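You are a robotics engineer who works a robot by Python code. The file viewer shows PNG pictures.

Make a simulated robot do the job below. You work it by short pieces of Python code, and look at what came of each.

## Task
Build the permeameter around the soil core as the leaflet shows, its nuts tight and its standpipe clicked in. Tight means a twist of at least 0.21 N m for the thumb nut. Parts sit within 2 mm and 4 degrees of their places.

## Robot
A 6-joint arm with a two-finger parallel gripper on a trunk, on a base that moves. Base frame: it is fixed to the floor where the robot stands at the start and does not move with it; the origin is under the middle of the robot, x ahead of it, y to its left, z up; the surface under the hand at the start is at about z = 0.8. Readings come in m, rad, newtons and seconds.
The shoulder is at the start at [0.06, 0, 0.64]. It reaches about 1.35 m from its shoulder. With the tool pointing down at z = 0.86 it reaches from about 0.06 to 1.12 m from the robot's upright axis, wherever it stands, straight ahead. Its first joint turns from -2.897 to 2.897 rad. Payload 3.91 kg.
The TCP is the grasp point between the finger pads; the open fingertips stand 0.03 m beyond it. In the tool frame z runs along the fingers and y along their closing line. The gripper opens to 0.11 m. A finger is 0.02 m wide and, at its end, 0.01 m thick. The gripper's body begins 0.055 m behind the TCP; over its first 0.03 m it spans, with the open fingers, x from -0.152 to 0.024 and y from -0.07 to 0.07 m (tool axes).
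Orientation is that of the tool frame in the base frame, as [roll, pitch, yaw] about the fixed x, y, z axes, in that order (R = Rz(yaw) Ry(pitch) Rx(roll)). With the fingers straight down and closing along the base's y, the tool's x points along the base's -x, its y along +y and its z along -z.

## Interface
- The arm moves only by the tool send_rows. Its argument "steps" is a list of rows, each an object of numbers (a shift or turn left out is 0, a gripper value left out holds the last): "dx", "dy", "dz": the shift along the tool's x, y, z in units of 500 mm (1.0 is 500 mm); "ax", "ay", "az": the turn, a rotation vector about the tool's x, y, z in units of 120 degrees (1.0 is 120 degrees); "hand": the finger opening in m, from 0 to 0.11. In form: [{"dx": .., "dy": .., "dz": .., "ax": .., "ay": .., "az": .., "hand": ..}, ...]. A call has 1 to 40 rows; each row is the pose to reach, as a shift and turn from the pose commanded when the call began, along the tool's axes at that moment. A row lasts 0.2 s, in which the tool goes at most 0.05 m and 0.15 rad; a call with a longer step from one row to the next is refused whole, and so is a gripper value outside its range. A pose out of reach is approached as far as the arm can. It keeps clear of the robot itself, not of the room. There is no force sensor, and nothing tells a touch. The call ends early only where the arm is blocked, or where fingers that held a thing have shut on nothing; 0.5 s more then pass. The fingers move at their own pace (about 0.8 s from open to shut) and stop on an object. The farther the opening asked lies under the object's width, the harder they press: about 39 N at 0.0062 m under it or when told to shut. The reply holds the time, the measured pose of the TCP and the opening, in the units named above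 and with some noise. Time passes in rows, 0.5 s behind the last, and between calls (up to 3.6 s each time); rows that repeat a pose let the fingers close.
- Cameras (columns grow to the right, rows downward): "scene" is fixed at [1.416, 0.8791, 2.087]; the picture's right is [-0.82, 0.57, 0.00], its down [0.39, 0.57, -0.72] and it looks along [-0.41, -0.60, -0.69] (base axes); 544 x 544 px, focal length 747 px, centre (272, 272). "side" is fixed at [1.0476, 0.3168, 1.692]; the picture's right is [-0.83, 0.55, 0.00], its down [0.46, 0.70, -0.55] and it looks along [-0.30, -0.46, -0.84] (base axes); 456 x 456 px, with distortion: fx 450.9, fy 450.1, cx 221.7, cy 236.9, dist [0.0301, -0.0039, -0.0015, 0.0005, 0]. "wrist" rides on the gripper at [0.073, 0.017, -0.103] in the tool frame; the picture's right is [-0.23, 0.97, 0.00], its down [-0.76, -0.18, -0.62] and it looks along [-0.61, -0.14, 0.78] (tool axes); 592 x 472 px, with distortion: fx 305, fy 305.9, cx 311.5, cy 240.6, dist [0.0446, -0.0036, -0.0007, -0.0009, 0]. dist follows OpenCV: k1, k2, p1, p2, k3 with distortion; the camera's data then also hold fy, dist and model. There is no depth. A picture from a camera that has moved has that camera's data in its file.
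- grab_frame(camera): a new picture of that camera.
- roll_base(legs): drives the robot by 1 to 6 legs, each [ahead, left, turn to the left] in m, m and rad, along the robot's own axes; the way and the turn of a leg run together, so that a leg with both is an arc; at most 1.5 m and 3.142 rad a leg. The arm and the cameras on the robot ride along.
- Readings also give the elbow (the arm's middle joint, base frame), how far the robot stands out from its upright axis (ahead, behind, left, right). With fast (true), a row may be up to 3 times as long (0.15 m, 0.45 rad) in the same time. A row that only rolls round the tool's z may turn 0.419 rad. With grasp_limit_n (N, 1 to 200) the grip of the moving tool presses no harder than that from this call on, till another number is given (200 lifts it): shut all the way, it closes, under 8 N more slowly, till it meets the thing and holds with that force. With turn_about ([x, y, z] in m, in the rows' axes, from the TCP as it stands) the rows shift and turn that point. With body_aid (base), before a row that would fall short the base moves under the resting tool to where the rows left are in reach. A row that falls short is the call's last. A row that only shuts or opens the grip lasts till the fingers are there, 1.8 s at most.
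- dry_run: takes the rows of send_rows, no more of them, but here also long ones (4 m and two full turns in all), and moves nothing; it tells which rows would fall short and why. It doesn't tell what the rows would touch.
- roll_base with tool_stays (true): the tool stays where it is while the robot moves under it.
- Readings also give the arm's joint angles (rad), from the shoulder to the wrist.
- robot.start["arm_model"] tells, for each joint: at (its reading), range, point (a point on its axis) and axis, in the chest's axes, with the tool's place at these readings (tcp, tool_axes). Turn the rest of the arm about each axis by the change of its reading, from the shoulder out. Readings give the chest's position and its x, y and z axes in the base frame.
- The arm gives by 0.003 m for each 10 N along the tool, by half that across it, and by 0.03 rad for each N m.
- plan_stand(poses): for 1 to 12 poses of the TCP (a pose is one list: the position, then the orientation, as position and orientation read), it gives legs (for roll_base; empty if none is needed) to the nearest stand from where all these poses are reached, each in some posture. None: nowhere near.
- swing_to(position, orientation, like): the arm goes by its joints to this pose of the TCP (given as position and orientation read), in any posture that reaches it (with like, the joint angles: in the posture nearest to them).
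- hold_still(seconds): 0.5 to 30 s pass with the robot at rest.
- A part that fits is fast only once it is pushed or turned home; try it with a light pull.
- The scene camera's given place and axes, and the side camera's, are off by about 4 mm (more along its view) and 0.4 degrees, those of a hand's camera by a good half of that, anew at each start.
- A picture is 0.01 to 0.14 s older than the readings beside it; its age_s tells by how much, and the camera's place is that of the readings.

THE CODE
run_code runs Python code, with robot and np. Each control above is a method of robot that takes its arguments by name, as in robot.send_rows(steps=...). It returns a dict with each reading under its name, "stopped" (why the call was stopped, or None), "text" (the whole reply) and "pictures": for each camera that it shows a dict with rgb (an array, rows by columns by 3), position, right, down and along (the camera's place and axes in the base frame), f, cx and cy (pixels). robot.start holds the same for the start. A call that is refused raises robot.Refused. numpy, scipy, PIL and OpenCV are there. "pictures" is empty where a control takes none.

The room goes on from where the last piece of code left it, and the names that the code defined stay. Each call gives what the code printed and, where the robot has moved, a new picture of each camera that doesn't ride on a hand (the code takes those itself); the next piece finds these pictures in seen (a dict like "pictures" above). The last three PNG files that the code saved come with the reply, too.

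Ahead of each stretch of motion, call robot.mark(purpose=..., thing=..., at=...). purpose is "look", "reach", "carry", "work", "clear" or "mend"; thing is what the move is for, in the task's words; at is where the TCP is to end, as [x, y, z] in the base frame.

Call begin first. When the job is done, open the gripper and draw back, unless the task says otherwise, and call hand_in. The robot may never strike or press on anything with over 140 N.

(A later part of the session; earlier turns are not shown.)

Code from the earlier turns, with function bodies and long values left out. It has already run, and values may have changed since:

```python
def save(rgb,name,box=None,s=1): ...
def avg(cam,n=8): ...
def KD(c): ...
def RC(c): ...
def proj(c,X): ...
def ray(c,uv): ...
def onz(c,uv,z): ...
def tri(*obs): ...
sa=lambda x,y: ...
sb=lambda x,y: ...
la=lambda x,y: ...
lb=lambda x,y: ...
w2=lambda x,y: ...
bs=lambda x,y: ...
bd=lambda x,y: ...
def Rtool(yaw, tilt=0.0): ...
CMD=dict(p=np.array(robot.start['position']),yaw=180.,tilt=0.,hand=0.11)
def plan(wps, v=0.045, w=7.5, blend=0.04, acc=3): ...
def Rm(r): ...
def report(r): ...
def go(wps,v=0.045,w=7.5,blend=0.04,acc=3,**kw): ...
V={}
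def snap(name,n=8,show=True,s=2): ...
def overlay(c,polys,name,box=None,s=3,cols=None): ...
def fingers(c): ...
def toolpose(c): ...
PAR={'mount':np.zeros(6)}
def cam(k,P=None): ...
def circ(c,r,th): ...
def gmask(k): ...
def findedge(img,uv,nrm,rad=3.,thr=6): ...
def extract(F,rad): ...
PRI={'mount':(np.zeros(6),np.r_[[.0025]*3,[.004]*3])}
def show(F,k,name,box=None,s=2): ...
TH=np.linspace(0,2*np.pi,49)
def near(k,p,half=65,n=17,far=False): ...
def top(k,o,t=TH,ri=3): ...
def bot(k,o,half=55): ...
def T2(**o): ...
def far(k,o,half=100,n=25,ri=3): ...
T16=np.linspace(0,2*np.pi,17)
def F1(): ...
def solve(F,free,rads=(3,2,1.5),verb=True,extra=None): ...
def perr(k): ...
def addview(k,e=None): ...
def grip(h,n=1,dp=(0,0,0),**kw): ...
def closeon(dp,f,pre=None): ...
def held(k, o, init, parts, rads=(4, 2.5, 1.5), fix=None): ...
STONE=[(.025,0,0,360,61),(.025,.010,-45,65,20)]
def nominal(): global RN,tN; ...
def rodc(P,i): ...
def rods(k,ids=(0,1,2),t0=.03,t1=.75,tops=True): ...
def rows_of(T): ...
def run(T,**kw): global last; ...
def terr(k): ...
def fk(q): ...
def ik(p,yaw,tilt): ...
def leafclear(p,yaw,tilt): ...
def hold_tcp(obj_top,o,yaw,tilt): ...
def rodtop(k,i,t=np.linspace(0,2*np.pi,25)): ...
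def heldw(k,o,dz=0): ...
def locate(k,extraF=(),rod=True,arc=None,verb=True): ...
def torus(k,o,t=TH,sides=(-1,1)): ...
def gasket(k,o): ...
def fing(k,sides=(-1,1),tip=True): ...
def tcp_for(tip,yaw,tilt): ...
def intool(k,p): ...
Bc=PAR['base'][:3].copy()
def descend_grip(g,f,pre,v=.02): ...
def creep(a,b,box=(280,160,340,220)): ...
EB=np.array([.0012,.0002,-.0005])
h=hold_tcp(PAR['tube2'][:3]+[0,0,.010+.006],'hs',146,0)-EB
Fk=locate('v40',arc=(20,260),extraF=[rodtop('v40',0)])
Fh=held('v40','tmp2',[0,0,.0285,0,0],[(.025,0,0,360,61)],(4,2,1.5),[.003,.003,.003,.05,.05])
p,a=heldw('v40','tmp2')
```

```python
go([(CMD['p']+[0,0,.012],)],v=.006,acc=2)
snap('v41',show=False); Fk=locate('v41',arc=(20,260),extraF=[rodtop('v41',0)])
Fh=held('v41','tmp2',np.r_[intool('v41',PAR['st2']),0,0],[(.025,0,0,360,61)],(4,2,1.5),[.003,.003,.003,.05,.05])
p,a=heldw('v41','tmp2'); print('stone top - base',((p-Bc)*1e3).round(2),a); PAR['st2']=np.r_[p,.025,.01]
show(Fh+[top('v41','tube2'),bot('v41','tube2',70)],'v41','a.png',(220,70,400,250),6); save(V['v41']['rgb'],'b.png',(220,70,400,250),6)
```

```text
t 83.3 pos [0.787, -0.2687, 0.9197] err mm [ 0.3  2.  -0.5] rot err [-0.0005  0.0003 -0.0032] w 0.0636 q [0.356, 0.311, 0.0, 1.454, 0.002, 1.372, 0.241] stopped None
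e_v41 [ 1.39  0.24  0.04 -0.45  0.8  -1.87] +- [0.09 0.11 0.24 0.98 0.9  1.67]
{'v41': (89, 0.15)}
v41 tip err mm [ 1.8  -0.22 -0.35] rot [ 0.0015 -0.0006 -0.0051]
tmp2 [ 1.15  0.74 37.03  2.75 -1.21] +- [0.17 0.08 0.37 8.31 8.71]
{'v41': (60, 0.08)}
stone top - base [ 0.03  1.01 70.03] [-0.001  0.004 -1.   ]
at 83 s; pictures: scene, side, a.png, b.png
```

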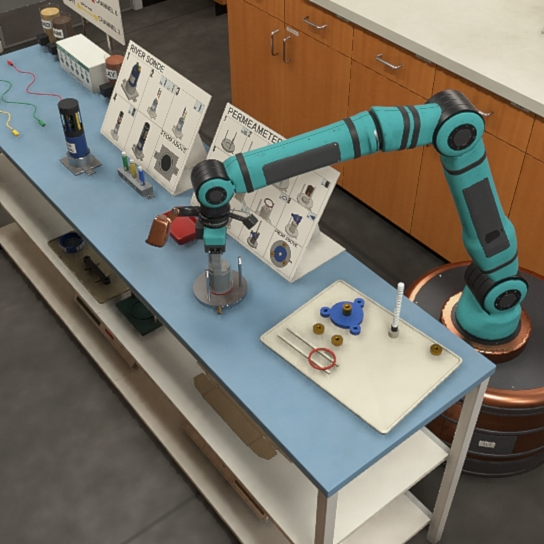

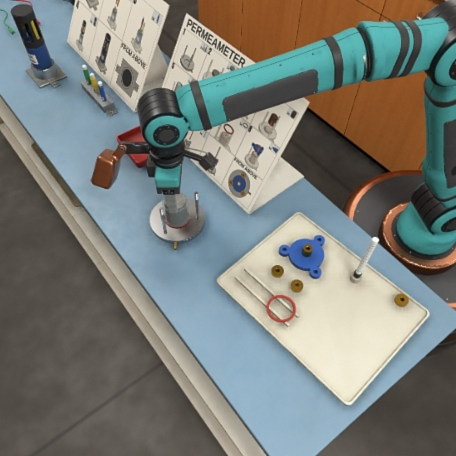

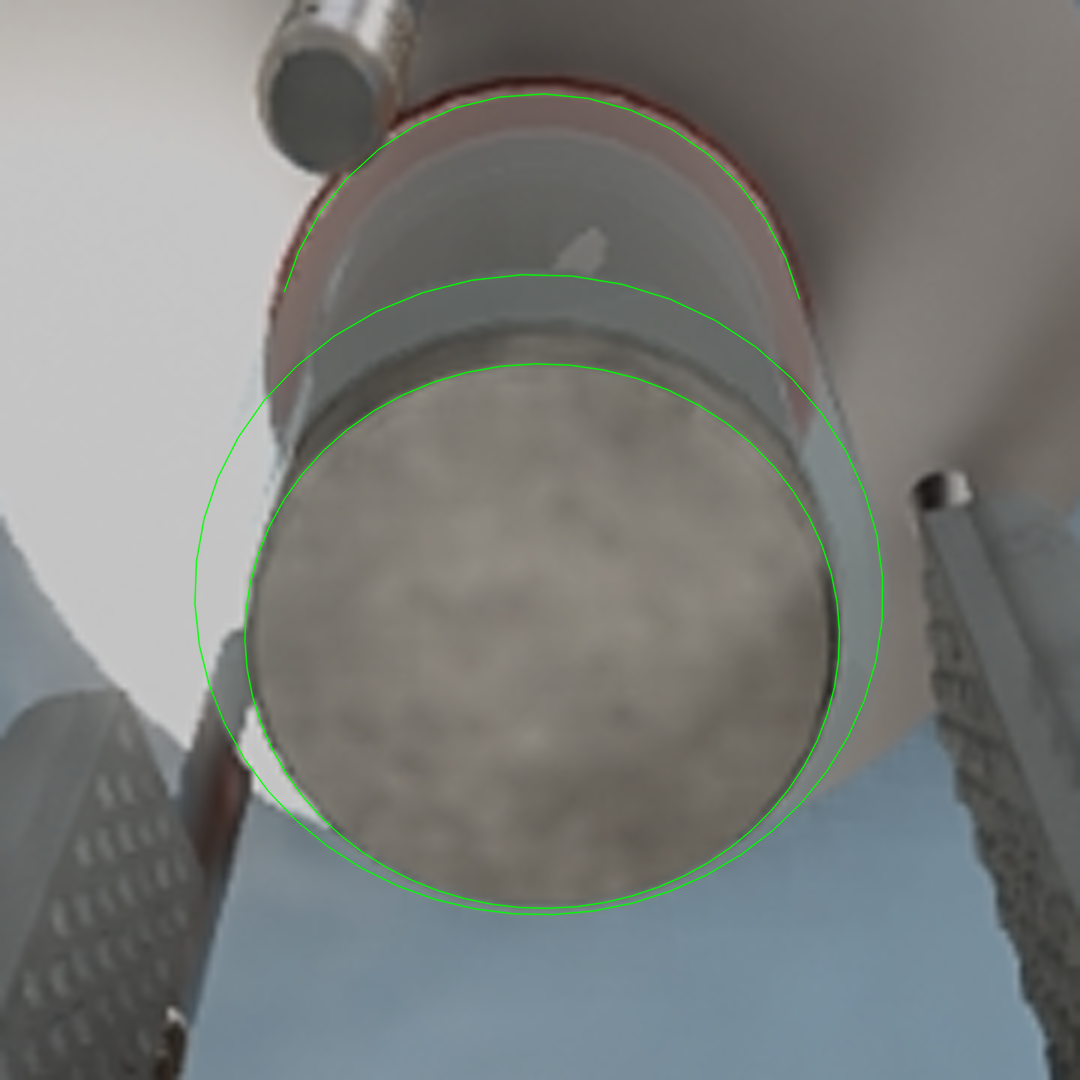

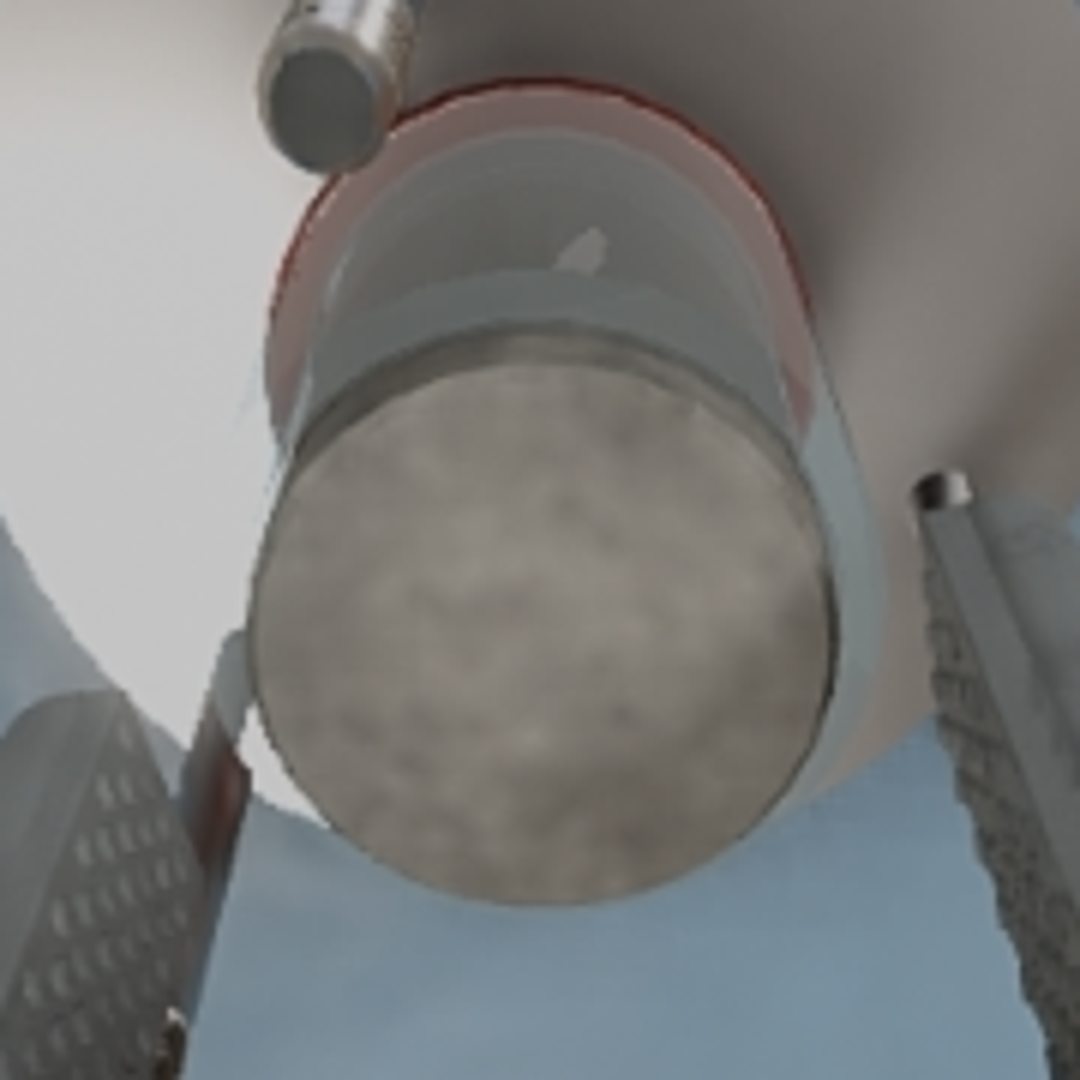

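```python
def arc(a,b,n): return np.radians(np.linspace(a,b,n))
for k in('v33','v38','v41'):
    PAR['tube2']=np.r_[Bc+[.0003,.0005,.063],.03,.06,.026]; PRI['tube2']=(PAR['tube2'].copy(),np.array([.003,.003,.0005,.00005,.0002,.00005]))
    PAR['r1']=np.r_[Bc+[.0007,.0,.003],.0311,.003]; PRI['r1']=(PAR['r1'].copy(),np.array([.003,.003,.00005,.00005,.00005]))
    Ft=[top(k,'tube2',arc(30,165,30)),top(k,'tube2',arc(90,165,20),5),bot(k,'r1',60)]
    solve(Ft,['tube2','r1'],(2,1.5),False); print(k,'tube',((PAR['tube2'][:3]-Bc)*1e3).round(2),'ring',((PAR['r1'][:3]-Bc)*1e3).round(2))
show(Ft,'v41','a.png',(220,70,400,250),6)
```

```text
v33 tube [ 0.32  0.33 63.26] ring [ 1.23 -1.1   3.  ]
v38 tube [ 0.31  0.32 63.08] ring [ 0.89 -0.96  3.  ]
v41 tube [ 0.01  0.78 63.06] ring [ 0.83 -0.54  3.  ]
at 83 s; pictures: a.png
```

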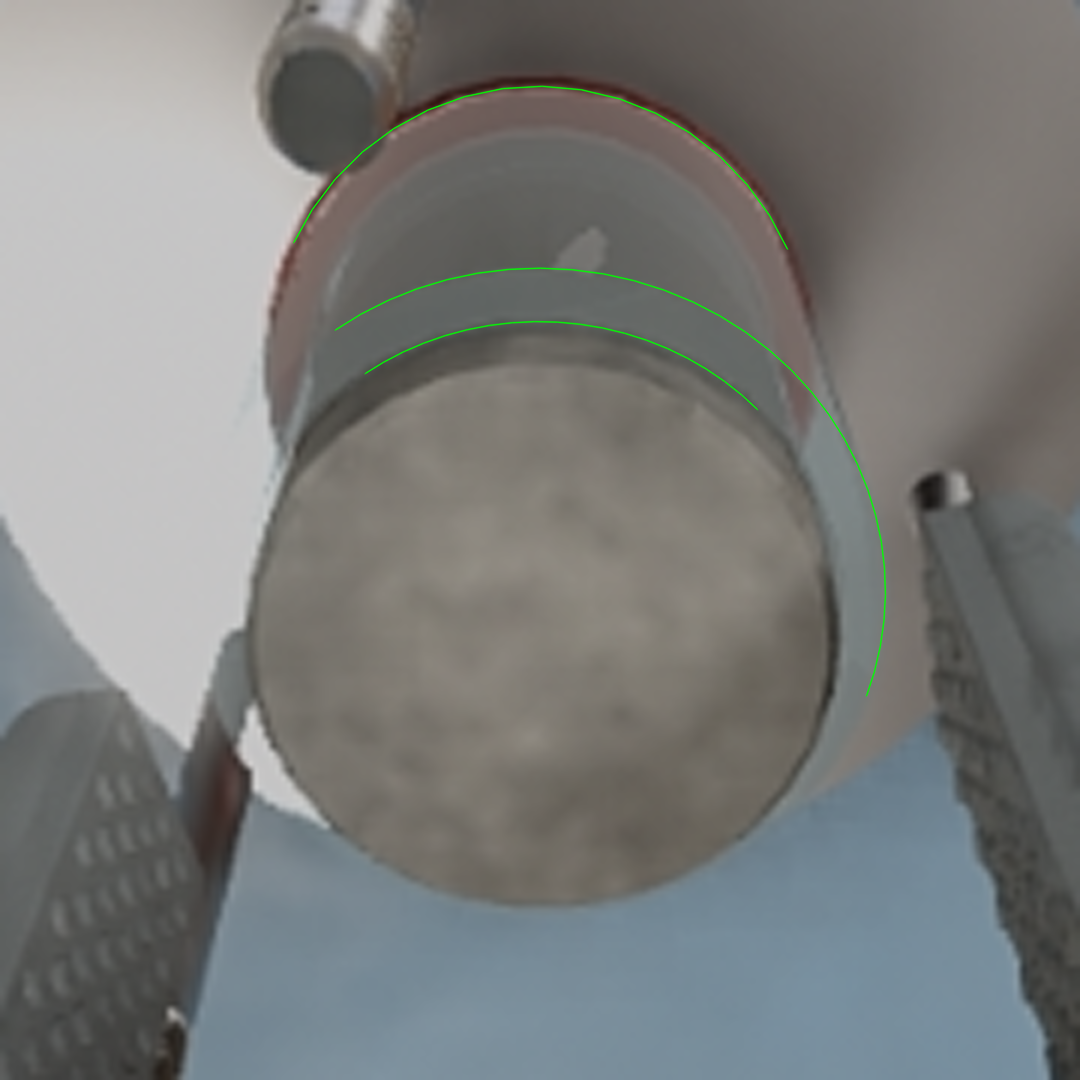

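```python
TIP=.0333
p0=CMD['p'].copy(); g=tcp_for(PAR['ring2'][:3]-[0,0,.006],128,0)
robot.mark(purpose='reach',thing='upper O-ring',at=g.tolist())
go([(p0+[0,0,.06],),(g+[0,0,.10],128,0,.074),(g+[0,0,.022],)],v=.045,blend=.03)
snap('v42',show=False); addview('v42')
Fk=gasket('v42','ring2')+[top('v42','nut2',T16,5),top('v42','nut1',T16,5)]; solve(Fk,['e_v42'],(5,3,2,1.5)); terr('v42'); print(intool('v42',PAR['ring2'])); F42=Fk
show(Fk,'v42','w.png',(0,0,592,330),2.5)
```

```text
t 86.9 pos [0.7263, 0.0538, 0.8615] err mm [ 2.7  0.  -1.3] rot err [ 0.0024 -0.0014  0.002 ] w 0.0735 q [-0.08, 0.15, 0.0, 1.777, 0.002, 1.208, 0.986] stopped None
e_v42 [ 0.34 -0.1   0.87 -0.24  1.23  1.57] +- [0.12 0.12 0.21 1.94 1.8  1.73]
{'v42': (79, 0.15)}
v42 tip err mm [ 2.08 -0.39 -0.2 ] rot [ 0.0015 -0.0033  0.0019]
[ 0.0016 -0.0015  0.0491]
at 87 s; pictures: scene, side, w.png
```

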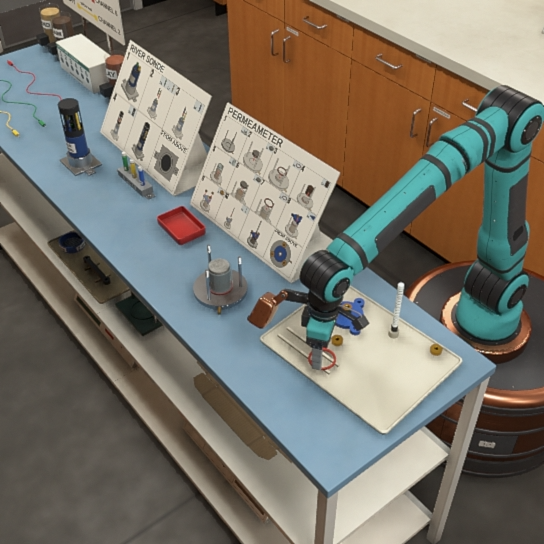

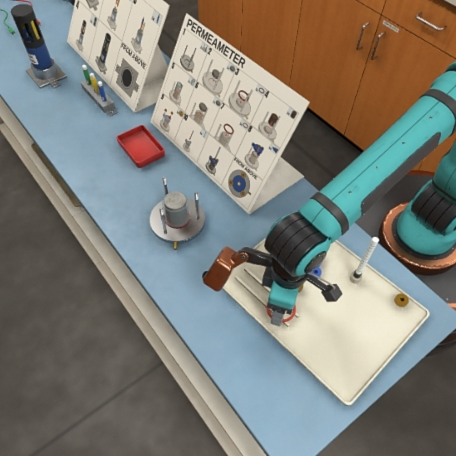

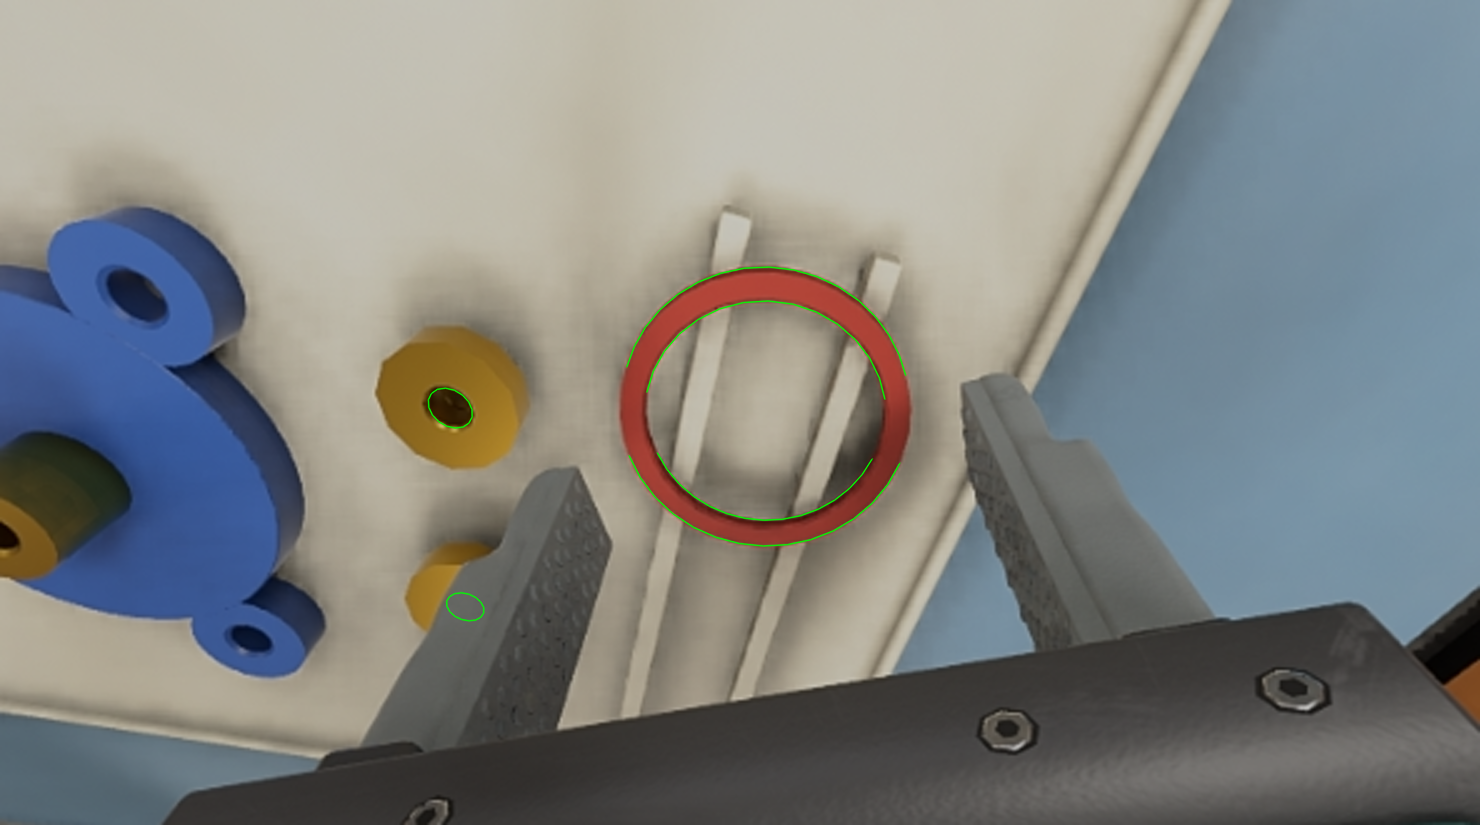

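```python
descend_grip(CMD['p']+[-.002,.0003,-.0218],8,.069,v=.015)
RING=[(.0311,0,110,270,17),(.0311,.003,-55,75,15),(.0258,0,-60,80,15),(.0258,.003,125,255,15)]
snap('v43',show=False); Fh=held('v43','hr',[0.0,0,.027,0,0],RING); z0=PAR['hr'].copy()
show(Fh,'v43','w.png',(150,80,470,290),4)
```

```text
t 89.0 pos [0.7221, 0.0554, 0.8404] err mm [ 0.5  1.3 -0.6] rot err [0.0001 0.0047 0.002 ] w 0.0611 q [-0.084, 0.159, 0.0, 1.81, 0.002, 1.171, 0.99] stopped None
hr [-0.88 -0.04 26.19  9.95 21.94] +- [0.18 0.09 0.42 8.36 6.23]
{'v43': (58, 0.17)}
at 89 s; pictures: scene, side, w.png
```

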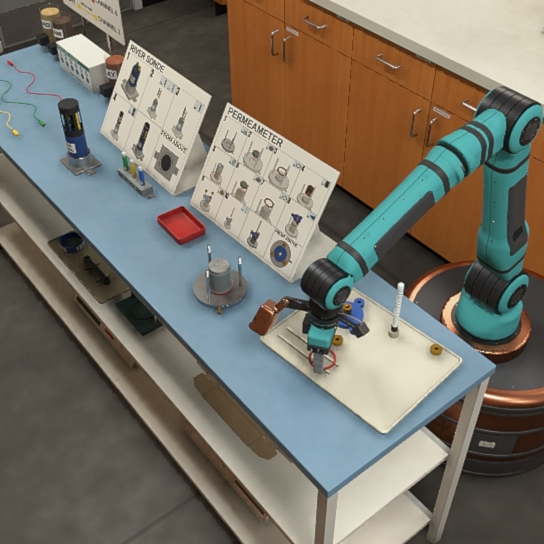

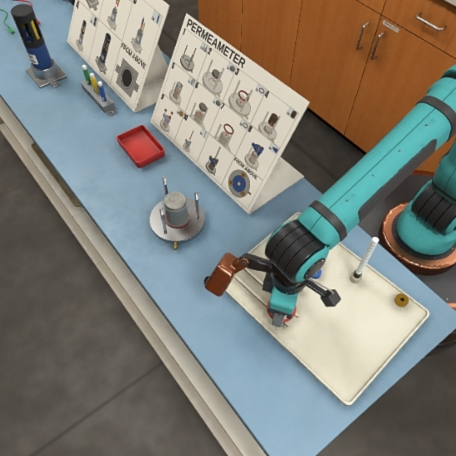

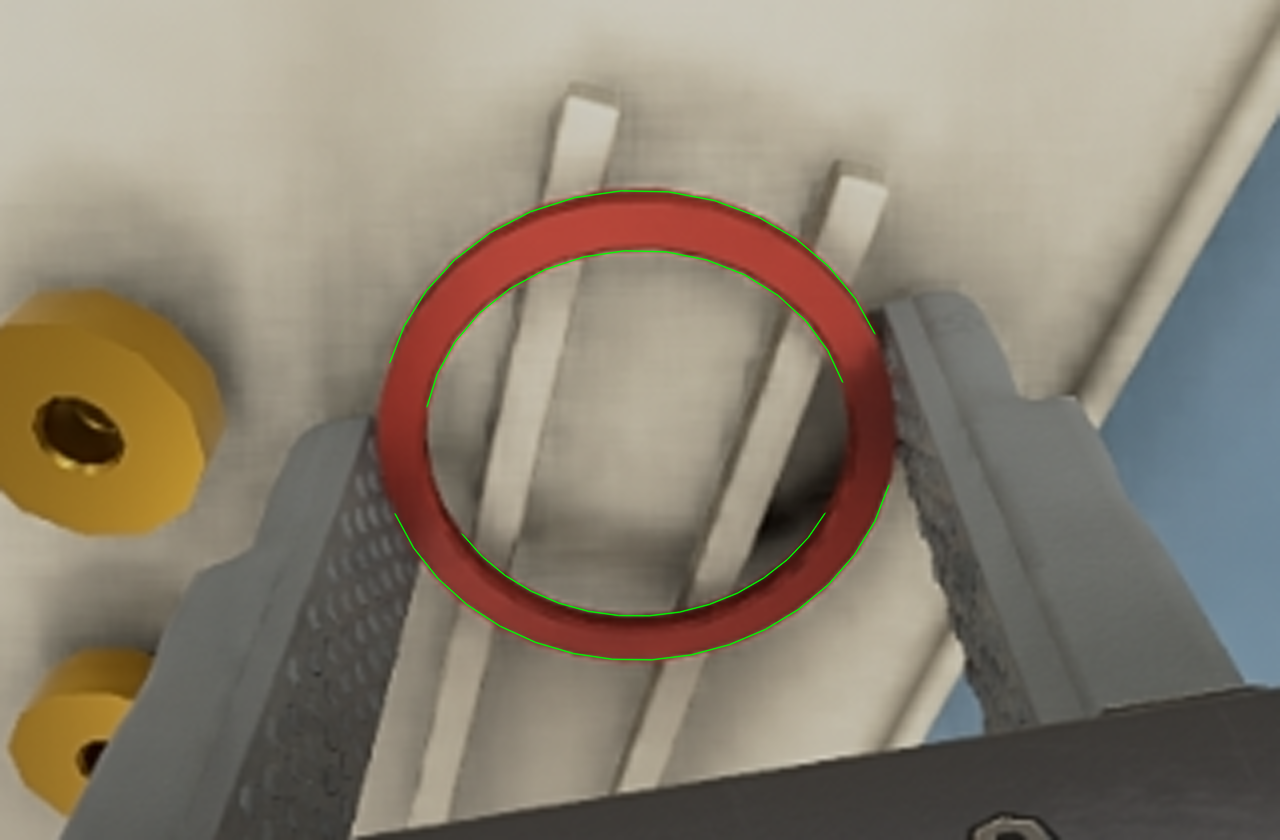

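```python
robot.mark(purpose='carry',thing='upper O-ring',at=hold_tcp(Bc+[0,0,.071],'hr',146,0).tolist())
EB=np.array([.0013,0,-.0003]); h=hold_tcp(PAR['st2'][:3]+[0,0,.003+.007],'hr',146,0)-EB
go([(CMD['p']+[0,0,.05],),([.77,-.17,.965],142),([h[0],h[1],.968],146),(h,)],v=.033,blend=.02)
snap('v44',show=False); Fk=locate('v44',arc=(20,260),extraF=[rodtop('v44',0)]); Fh=held('v44','hr',PAR['hr'],RING,(2,1.5))
p,a=heldw('v44','hr',.003); print('ring bottom - stone top',((p-PAR['st2'][:3])*1e3).round(2),a)
show(Fh+Fk+[top('v44','st2')],'v44','w.png',(180,10,440,290),4.5)
```

```text
t 93.2 pos [0.7881, -0.2676, 0.9176] err mm [ 2.2  1.6 -1.7] rot err [ 0.0021 -0.0051  0.0008] w 0.0612 q [0.354, 0.309, 0.0, 1.463, 0.003, 1.365, 0.236] stopped None
e_v44 [ 0.01  1.29  0.17  0.69  0.73 -0.72] +- [0.08 0.11 0.24 0.99 0.84 1.63]
{'v44': (91, 0.13)}
v44 tip err mm [ 2.07 -0.07 -1.79] rot [ 0.0023 -0.0029  0.0016]
hr [-1.05  0.04 26.56  4.5  32.6 ] +- [0.2  0.1  0.47 9.15 6.82]
{'v44': (58, 0.16)}
ring bottom - stone top [ 0.89 -0.18  5.15] [-0.019  -0.0223 -0.9996]
at 93 s; pictures: scene, side, w.png
```

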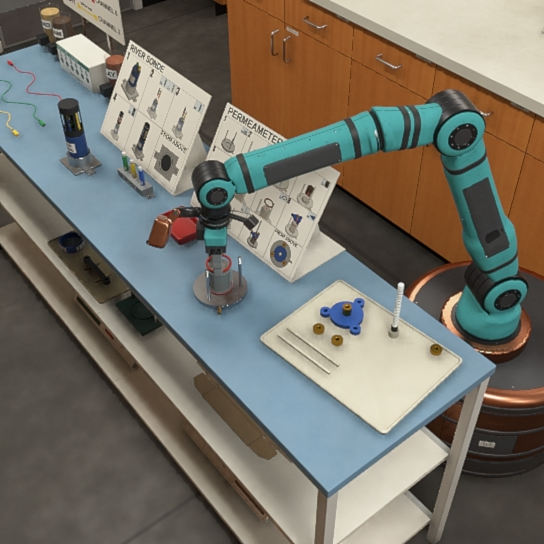

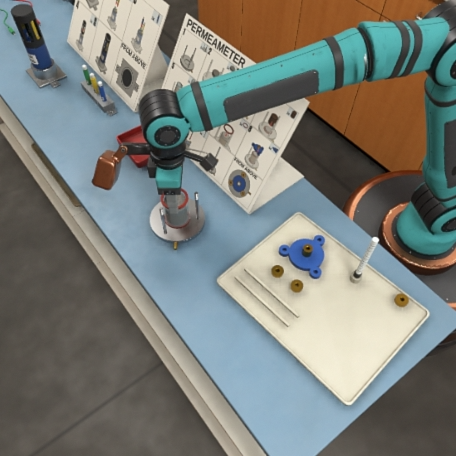

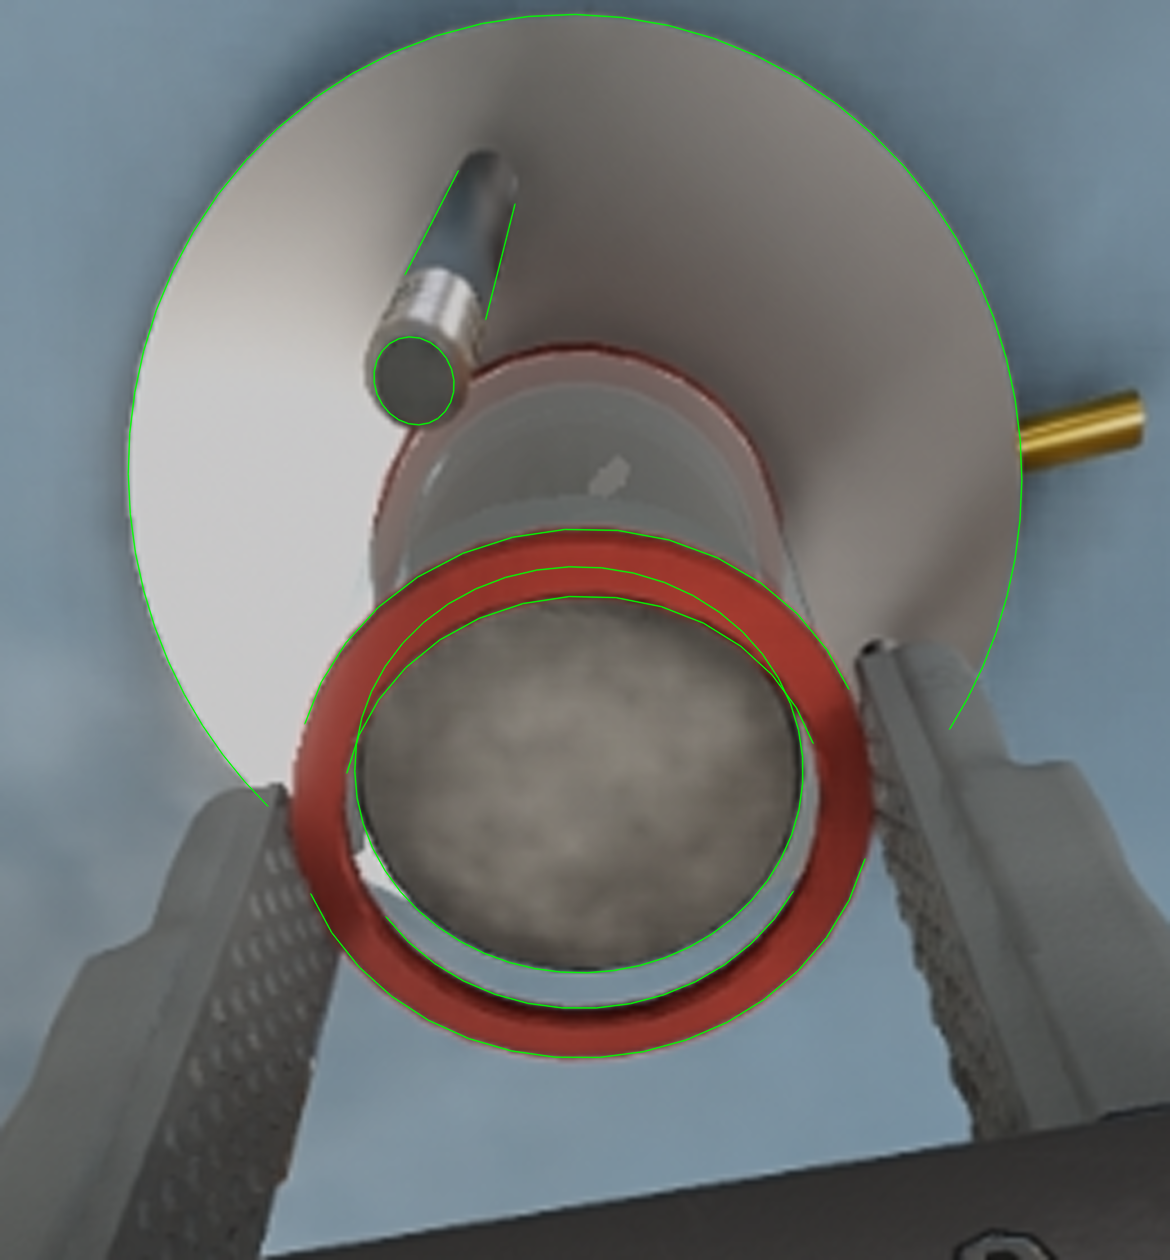

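```python
p0=CMD['p'].copy(); d=np.array([-.0011,0,0])
go([(p0+d+[0,0,-.003],),(p0+d+[0,0,-.0079],)],v=.004,blend=.0015,acc=2)
RO=[(.0311,0,100,270,24),(.0311,.003,-45,75,20),(.0258,0,-30,60,12)]
snap('v45',show=False); Fk=locate('v45',arc=(20,260),extraF=[rodtop('v45',0)]); Fh=held('v45','hr',PAR['hr'],RO,(2,1.5),[.001,.001,.0005,.03,.02])
p,a=heldw('v45','hr',.003); print('ring bottom - stone top',((p-PAR['st2'][:3])*1e3).round(2),a,cam('v45')['tp'])
save(V['v45']['rgb'],'a.png',(220,90,400,260),6)
```

```text
t 94.3 pos [0.7845, -0.2682, 0.9111] err mm [-0.3  1.  -0.3] rot err [ 0.0021 -0.0051  0.0008] w 0.0612 q [0.354, 0.307, 0.0, 1.475, 0.003, 1.353, 0.236] stopped None
e_v45 [ 0.96 -1.17 -0.39 -0.61  0.63 -1.23] +- [0.08 0.1  0.25 0.98 0.86 1.67]
{'v45': (92, 0.16)}
v45 tip err mm [1.83 0.2  0.22] rot [ 0.0026 -0.0041  0.0002]
hr [-1.03  0.02 26.65 -4.8  33.63] +- [0.15 0.08 0.33 7.44 6.91]
{'v45': (50, 0.14)}
ring bottom - stone top [-0.45  0.07 -0.84] [-0.0107 -0.0279 -0.9996] [ 0.7865 -0.269   0.9116]
at 94 s; pictures: scene, side, a.png
```

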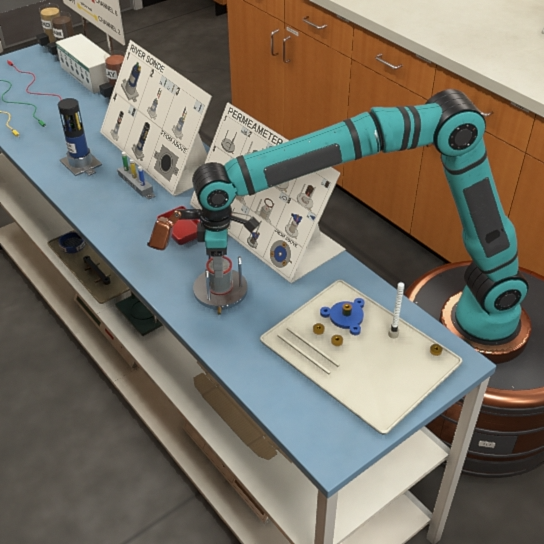

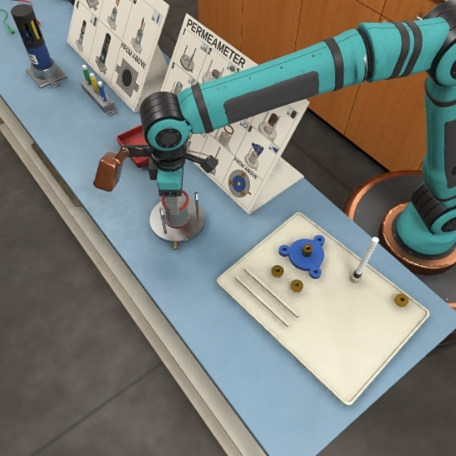

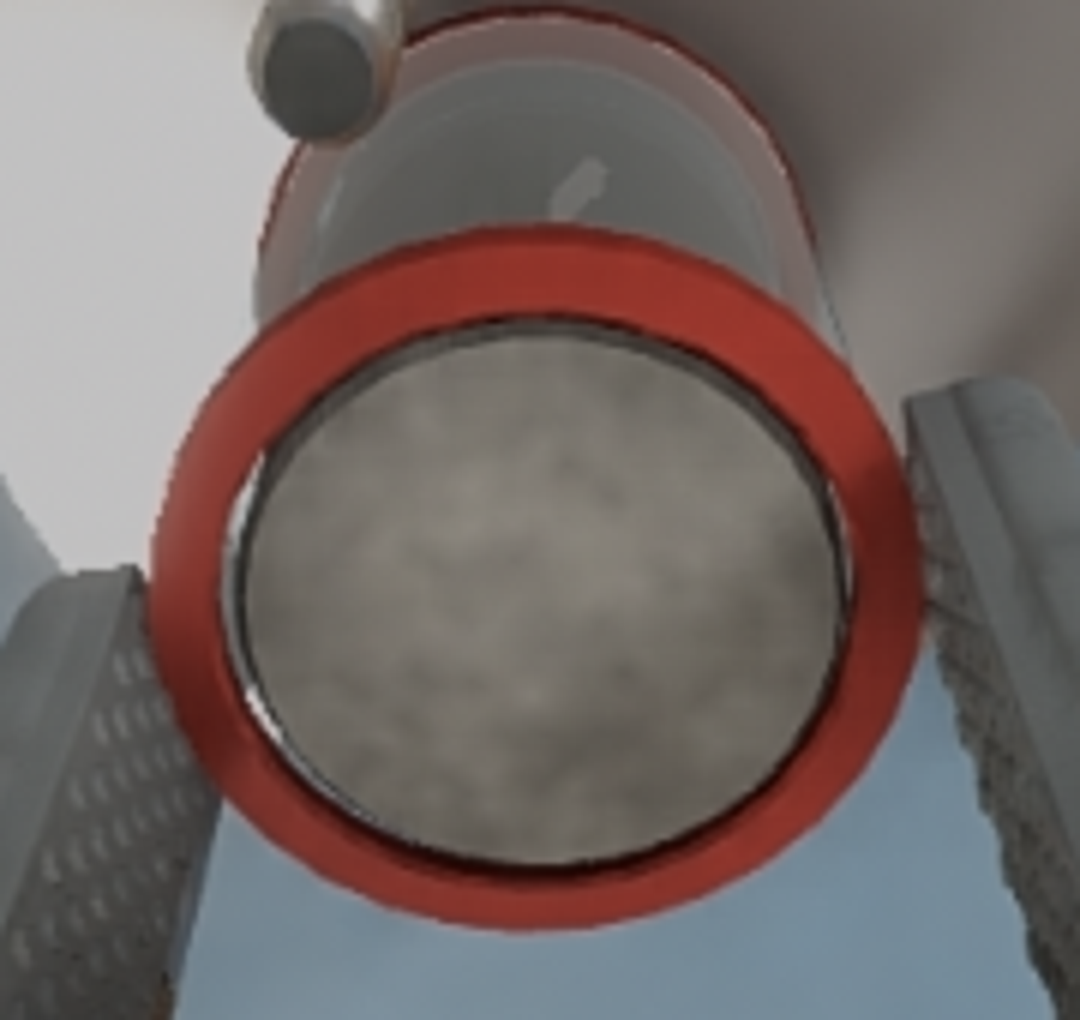

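```python
q=np.r_[CMD['p']+[.0003,-.0002,-.0017],146,0,0]; q2=q.copy(); q2[5]=.074
run(np.array([q,q,q2]))
snap('v46',show=False); Fk=locate('v46',arc=(20,260),extraF=[rodtop('v46',0)])
Fh=held('v46','tmp',np.r_[intool('v46',PAR['st2'][:3]-[0,0,.004]),0,0],[(.0311,0,75,300,40),(.0311,.003,-40,60,16),(.0258,0,-50,70,16)],(3,2,1.5),[.003,.003,.003,.05,.05])
p,a=heldw('v46','tmp'); print('ring top - base',((p-Bc)*1e3).round(2),a)
Fh2=held('v46','tmp2',np.r_[intool('v46',PAR['st2']),0,0],[(.025,0,0,360,61)],(2,1.5),[.003,.003,.003,.05,.05])
p,a=heldw('v46','tmp2'); print('stone top - base',((p-Bc)*1e3).round(2),a)
show(Fh+Fh2,'v46','a.png',(220,90,400,260),6)
```

```text
t 95.1 pos [0.7858, -0.2677, 0.9086] err mm [ 0.7  1.7 -1.1] rot err [ 0.0032 -0.0034  0.0008] w 0.0739 q [0.354, 0.309, 0.0, 1.477, 0.005, 1.351, 0.237] stopped None
e_v46 [ 0.89 -0.63 -1.08 -0.02 -0.34  0.07] +- [0.07 0.1  0.29 1.05 0.86 1.65]
{'v46': (90, 0.21)}
v46 tip err mm [ 1.71  1.01 -0.2 ] rot [ 0.0036 -0.003  -0.0003]
tmp [ -1.14  -0.18  29.54 -18.9   11.49] +- [0.14 0.08 0.31 7.35 7.22]
{'v46': (72, 0.16)}
ring top - base [-0.22  1.57 67.18] [ 0.0122 -0.0165 -0.9998]
tmp2 [-1.78 -0.67 27.3  -6.78 10.71] +- [0.23 0.1  0.46 8.8  8.62]
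{'v46': (60, 0.15)}
stone top - base [ 0.03  0.79 69.42] [ 0.0026 -0.0091 -1.    ]
at 95 s; pictures: scene, side, a.png
```

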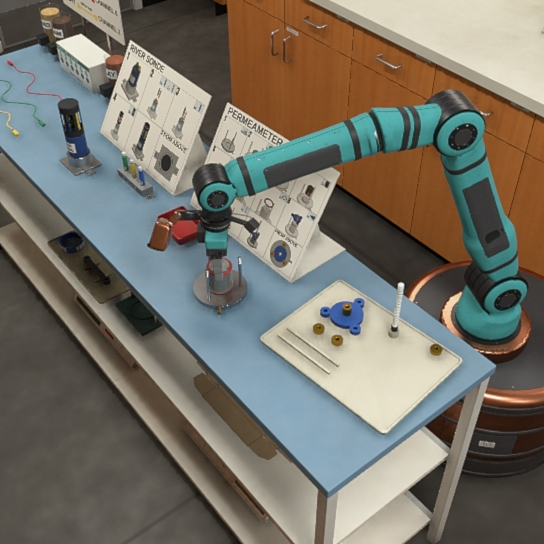

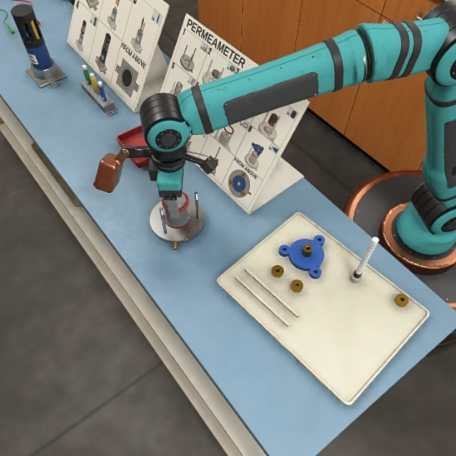

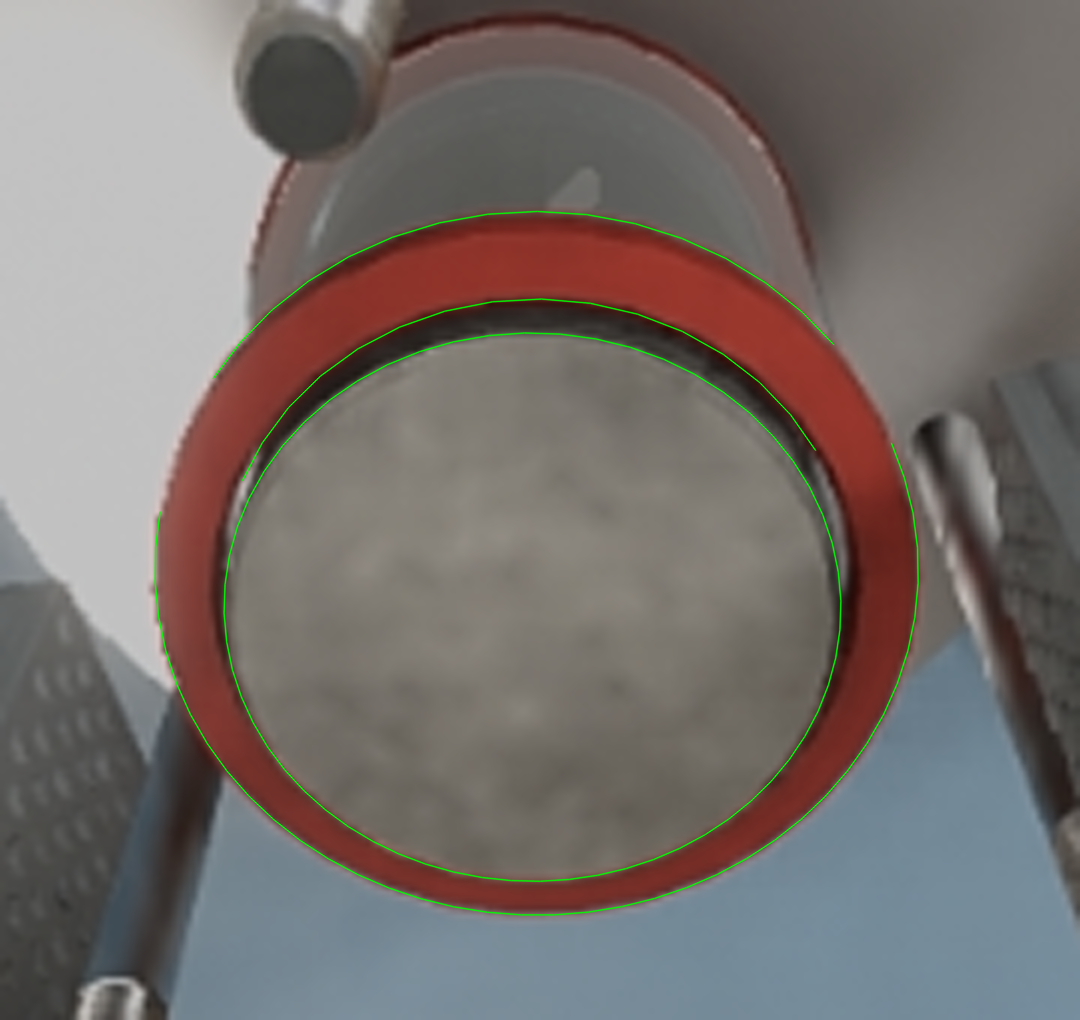

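```python
robot.mark(purpose='work',thing='upper O-ring',at=(CMD['p']+[.0003,-.0012,.0008]).tolist())
q=np.r_[CMD['p']+[0,0,.0008],146,0,.068]; q2=q.copy(); q2[5]=0; q3=q2.copy(); q3[:3]+=[.0003,-.0012,0]
run(np.array([q,q2,q3,q3]),grasp_limit_n=5)
RS=[(.0311,0,100,270,30),(.0311,.003,-40,60,16),(.0258,0,-50,70,16)]
def stack(k):
    Fk=locate(k,arc=(20,260),extraF=[rodtop(k,0)],verb=False)
    Fh=held(k,'tmp',np.r_[intool(k,PAR['st2'][:3]-[0,0,.003]),0,0],RS,(4,2,1.5),[.003,.003,.003,.05,.05])
    p,a=heldw(k,'tmp'); print('ring top - base',((p-Bc)*1e3).round(2),a)
    Fh2=held(k,'tmp2',np.r_[intool(k,PAR['st2']),0,0],[(.025,0,0,360,61)],(2,1.5),[.003,.003,.003,.05,.05])
    p,a=heldw(k,'tmp2'); print('stone top - base',((p-Bc)*1e3).round(2),a)
    show(Fh+Fh2,k,'a.png',(220,90,400,260),6)
snap('v47',show=False); stack('v47')
```

```text
t 96.9 pos [0.7854, -0.2692, 0.9111] err mm [-0.   1.4  0.6] rot err [-0.0013  0.0009  0.0028] w 0.0612 q [0.356, 0.311, 0.0, 1.473, 0.0, 1.354, 0.236] stopped None
v47 tip err mm [ 1.83  0.19 -0.24] rot [-0.     -0.0005  0.0002]
tmp [ -0.58  -0.18  30.18 -16.44   1.07] +- [ 0.21  0.09  0.52 11.39  7.23]
{'v47': (56, 0.12)}
ring top - base [-0.26 -0.15 67.31] [ 0.0135 -0.0101 -0.9999]
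tmp2 [-0.    0.77 27.85  1.4  14.06] +- [ 0.26  0.11  0.55 10.73  9.11]
{'v47': (60, 0.22)}
stone top - base [-0.21  0.96 69.64] [-0.0085 -0.0109 -0.9999]
at 97 s; pictures: scene, side, a.png
```

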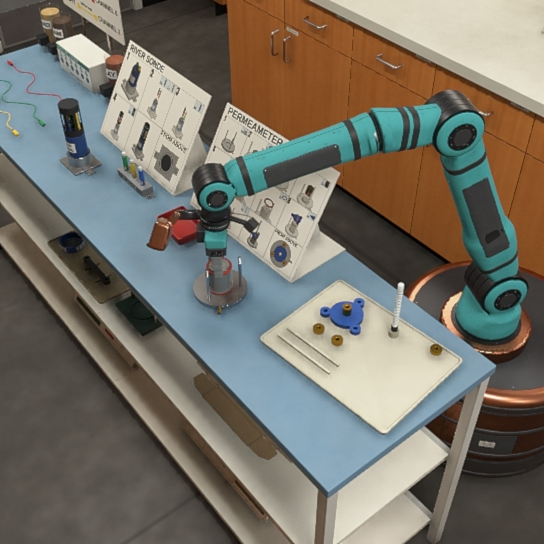

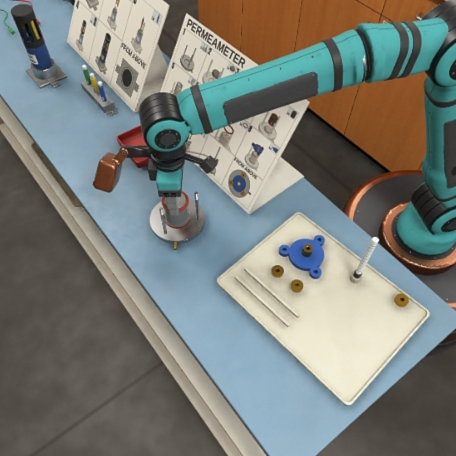

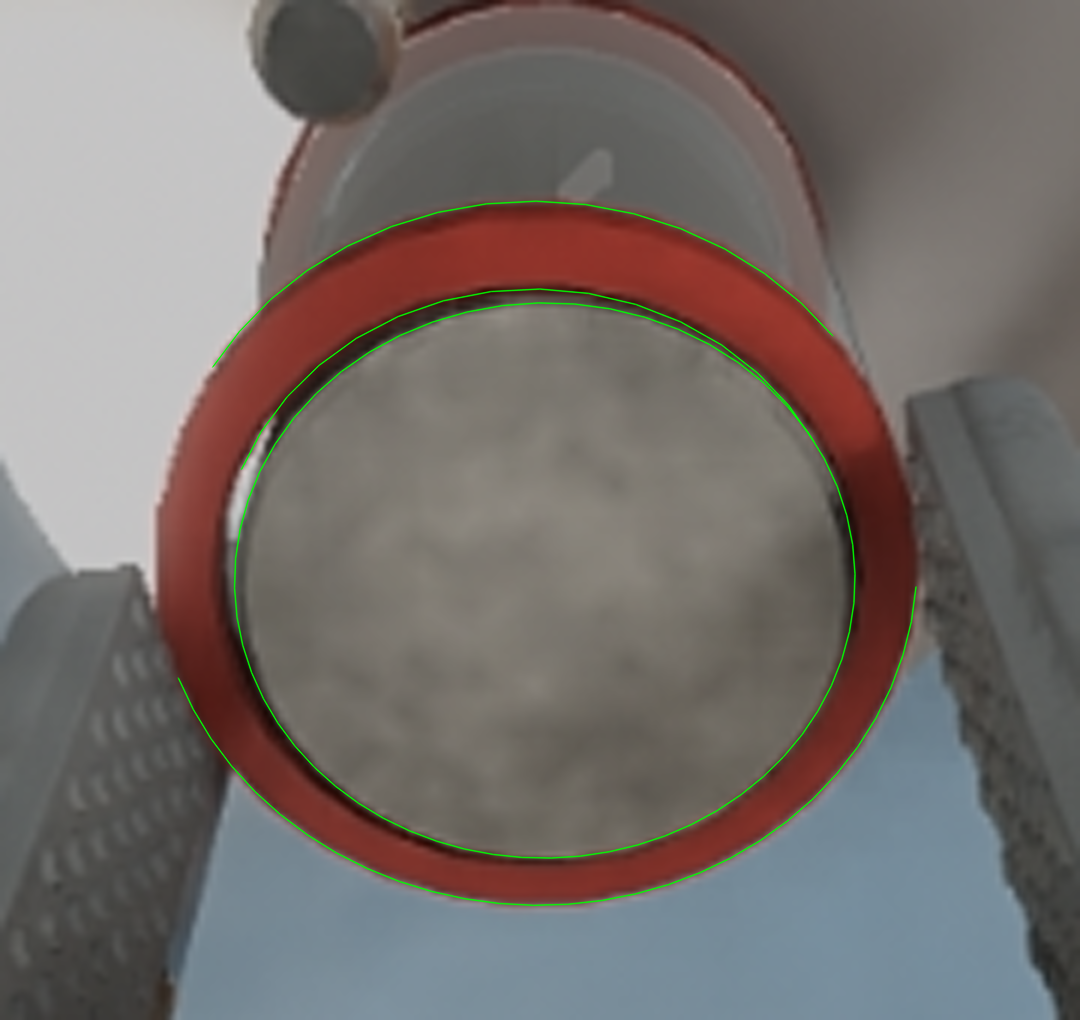

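```python
robot.mark(purpose='clear',thing='upper O-ring',at=(CMD['p']+[0,0,.07]).tolist())
grip(.072)
snap('v48',show=False); stack('v48')
p,a=heldw('v48','tmp'); assert np.linalg.norm((p-Bc)[:2])<.0012 and p[2]-Bc[2]<.0683
p0=CMD['p'].copy(); g=tcp_for(np.r_[PAR['port'][:2],.8185],194.5,0)
robot.mark(purpose='reach',thing='top cap',at=g.tolist())
go([(p0+[0,0,.07],),(g+[0,0,.10],194.5,0,.046),(g+[0,0,.035],)],v=.045,blend=.03)
snap('v49',show=False); addview('v49')
Fk=[top('v49','port',TH),top('v49','port',T16,5)]+[top('v49',o,T16,5) for o in('lugA','lugB','lugC','nut1','nut2')]; solve(Fk,['e_v49'],(5,3,2,1.5)); terr('v49'); print(intool('v49',PAR['port'])); F49=Fk
show(Fk,'v49','w.png',(0,0,592,330),2.5)
```

```text
t 97.7 pos [0.7863, -0.2699, 0.9097] err mm [ 0.9  0.7 -0.8] rot err [0.0015 0.0014 0.0028] w 0.0722 q [0.356, 0.312, 0.0, 1.473, 0.0, 1.354, 0.236] stopped None
v48 tip err mm [ 1.86 -0.41 -0.87] rot [-0.0006  0.0013  0.0025]
tmp [ -0.14   0.27  29.43 -16.23  -1.79] +- [0.16 0.08 0.39 9.17 7.07]
{'v48': (62, 0.16)}
ring top - base [-0.35 -0.13 67.42] [ 0.0131 -0.0081 -0.9999]
tmp2 [ 0.36  1.25 27.06  5.74 11.79] +- [0.2  0.08 0.41 8.6  8.71]
{'v48': (61, 0.17)}
stone top - base [-0.21  0.96 69.79] [-0.0127 -0.0071 -0.9999]
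t 101.3 pos [0.5959, -0.0208, 0.8854] err mm [ 2.9  0.7 -1.4] rot err [-0.0008  0.0008  0.0015] w 0.0468 q [0.038, -0.072, 0.0, 1.988, -0.002, 1.223, -0.293] stopped None
e_v49 [-0.56 -1.09 -0.72 -0.18 -1.07  0.24] +- [0.14 0.12 0.24 1.92 1.59 1.5 ]
{'v49': (104, 0.34)}
v49 tip err mm [ 3.35 -0.78 -1.82] rot [0.0009 0.0013 0.0003]
[0.003  0.0016 0.0482]
at 101 s; pictures: scene, side, a.png, w.png
```

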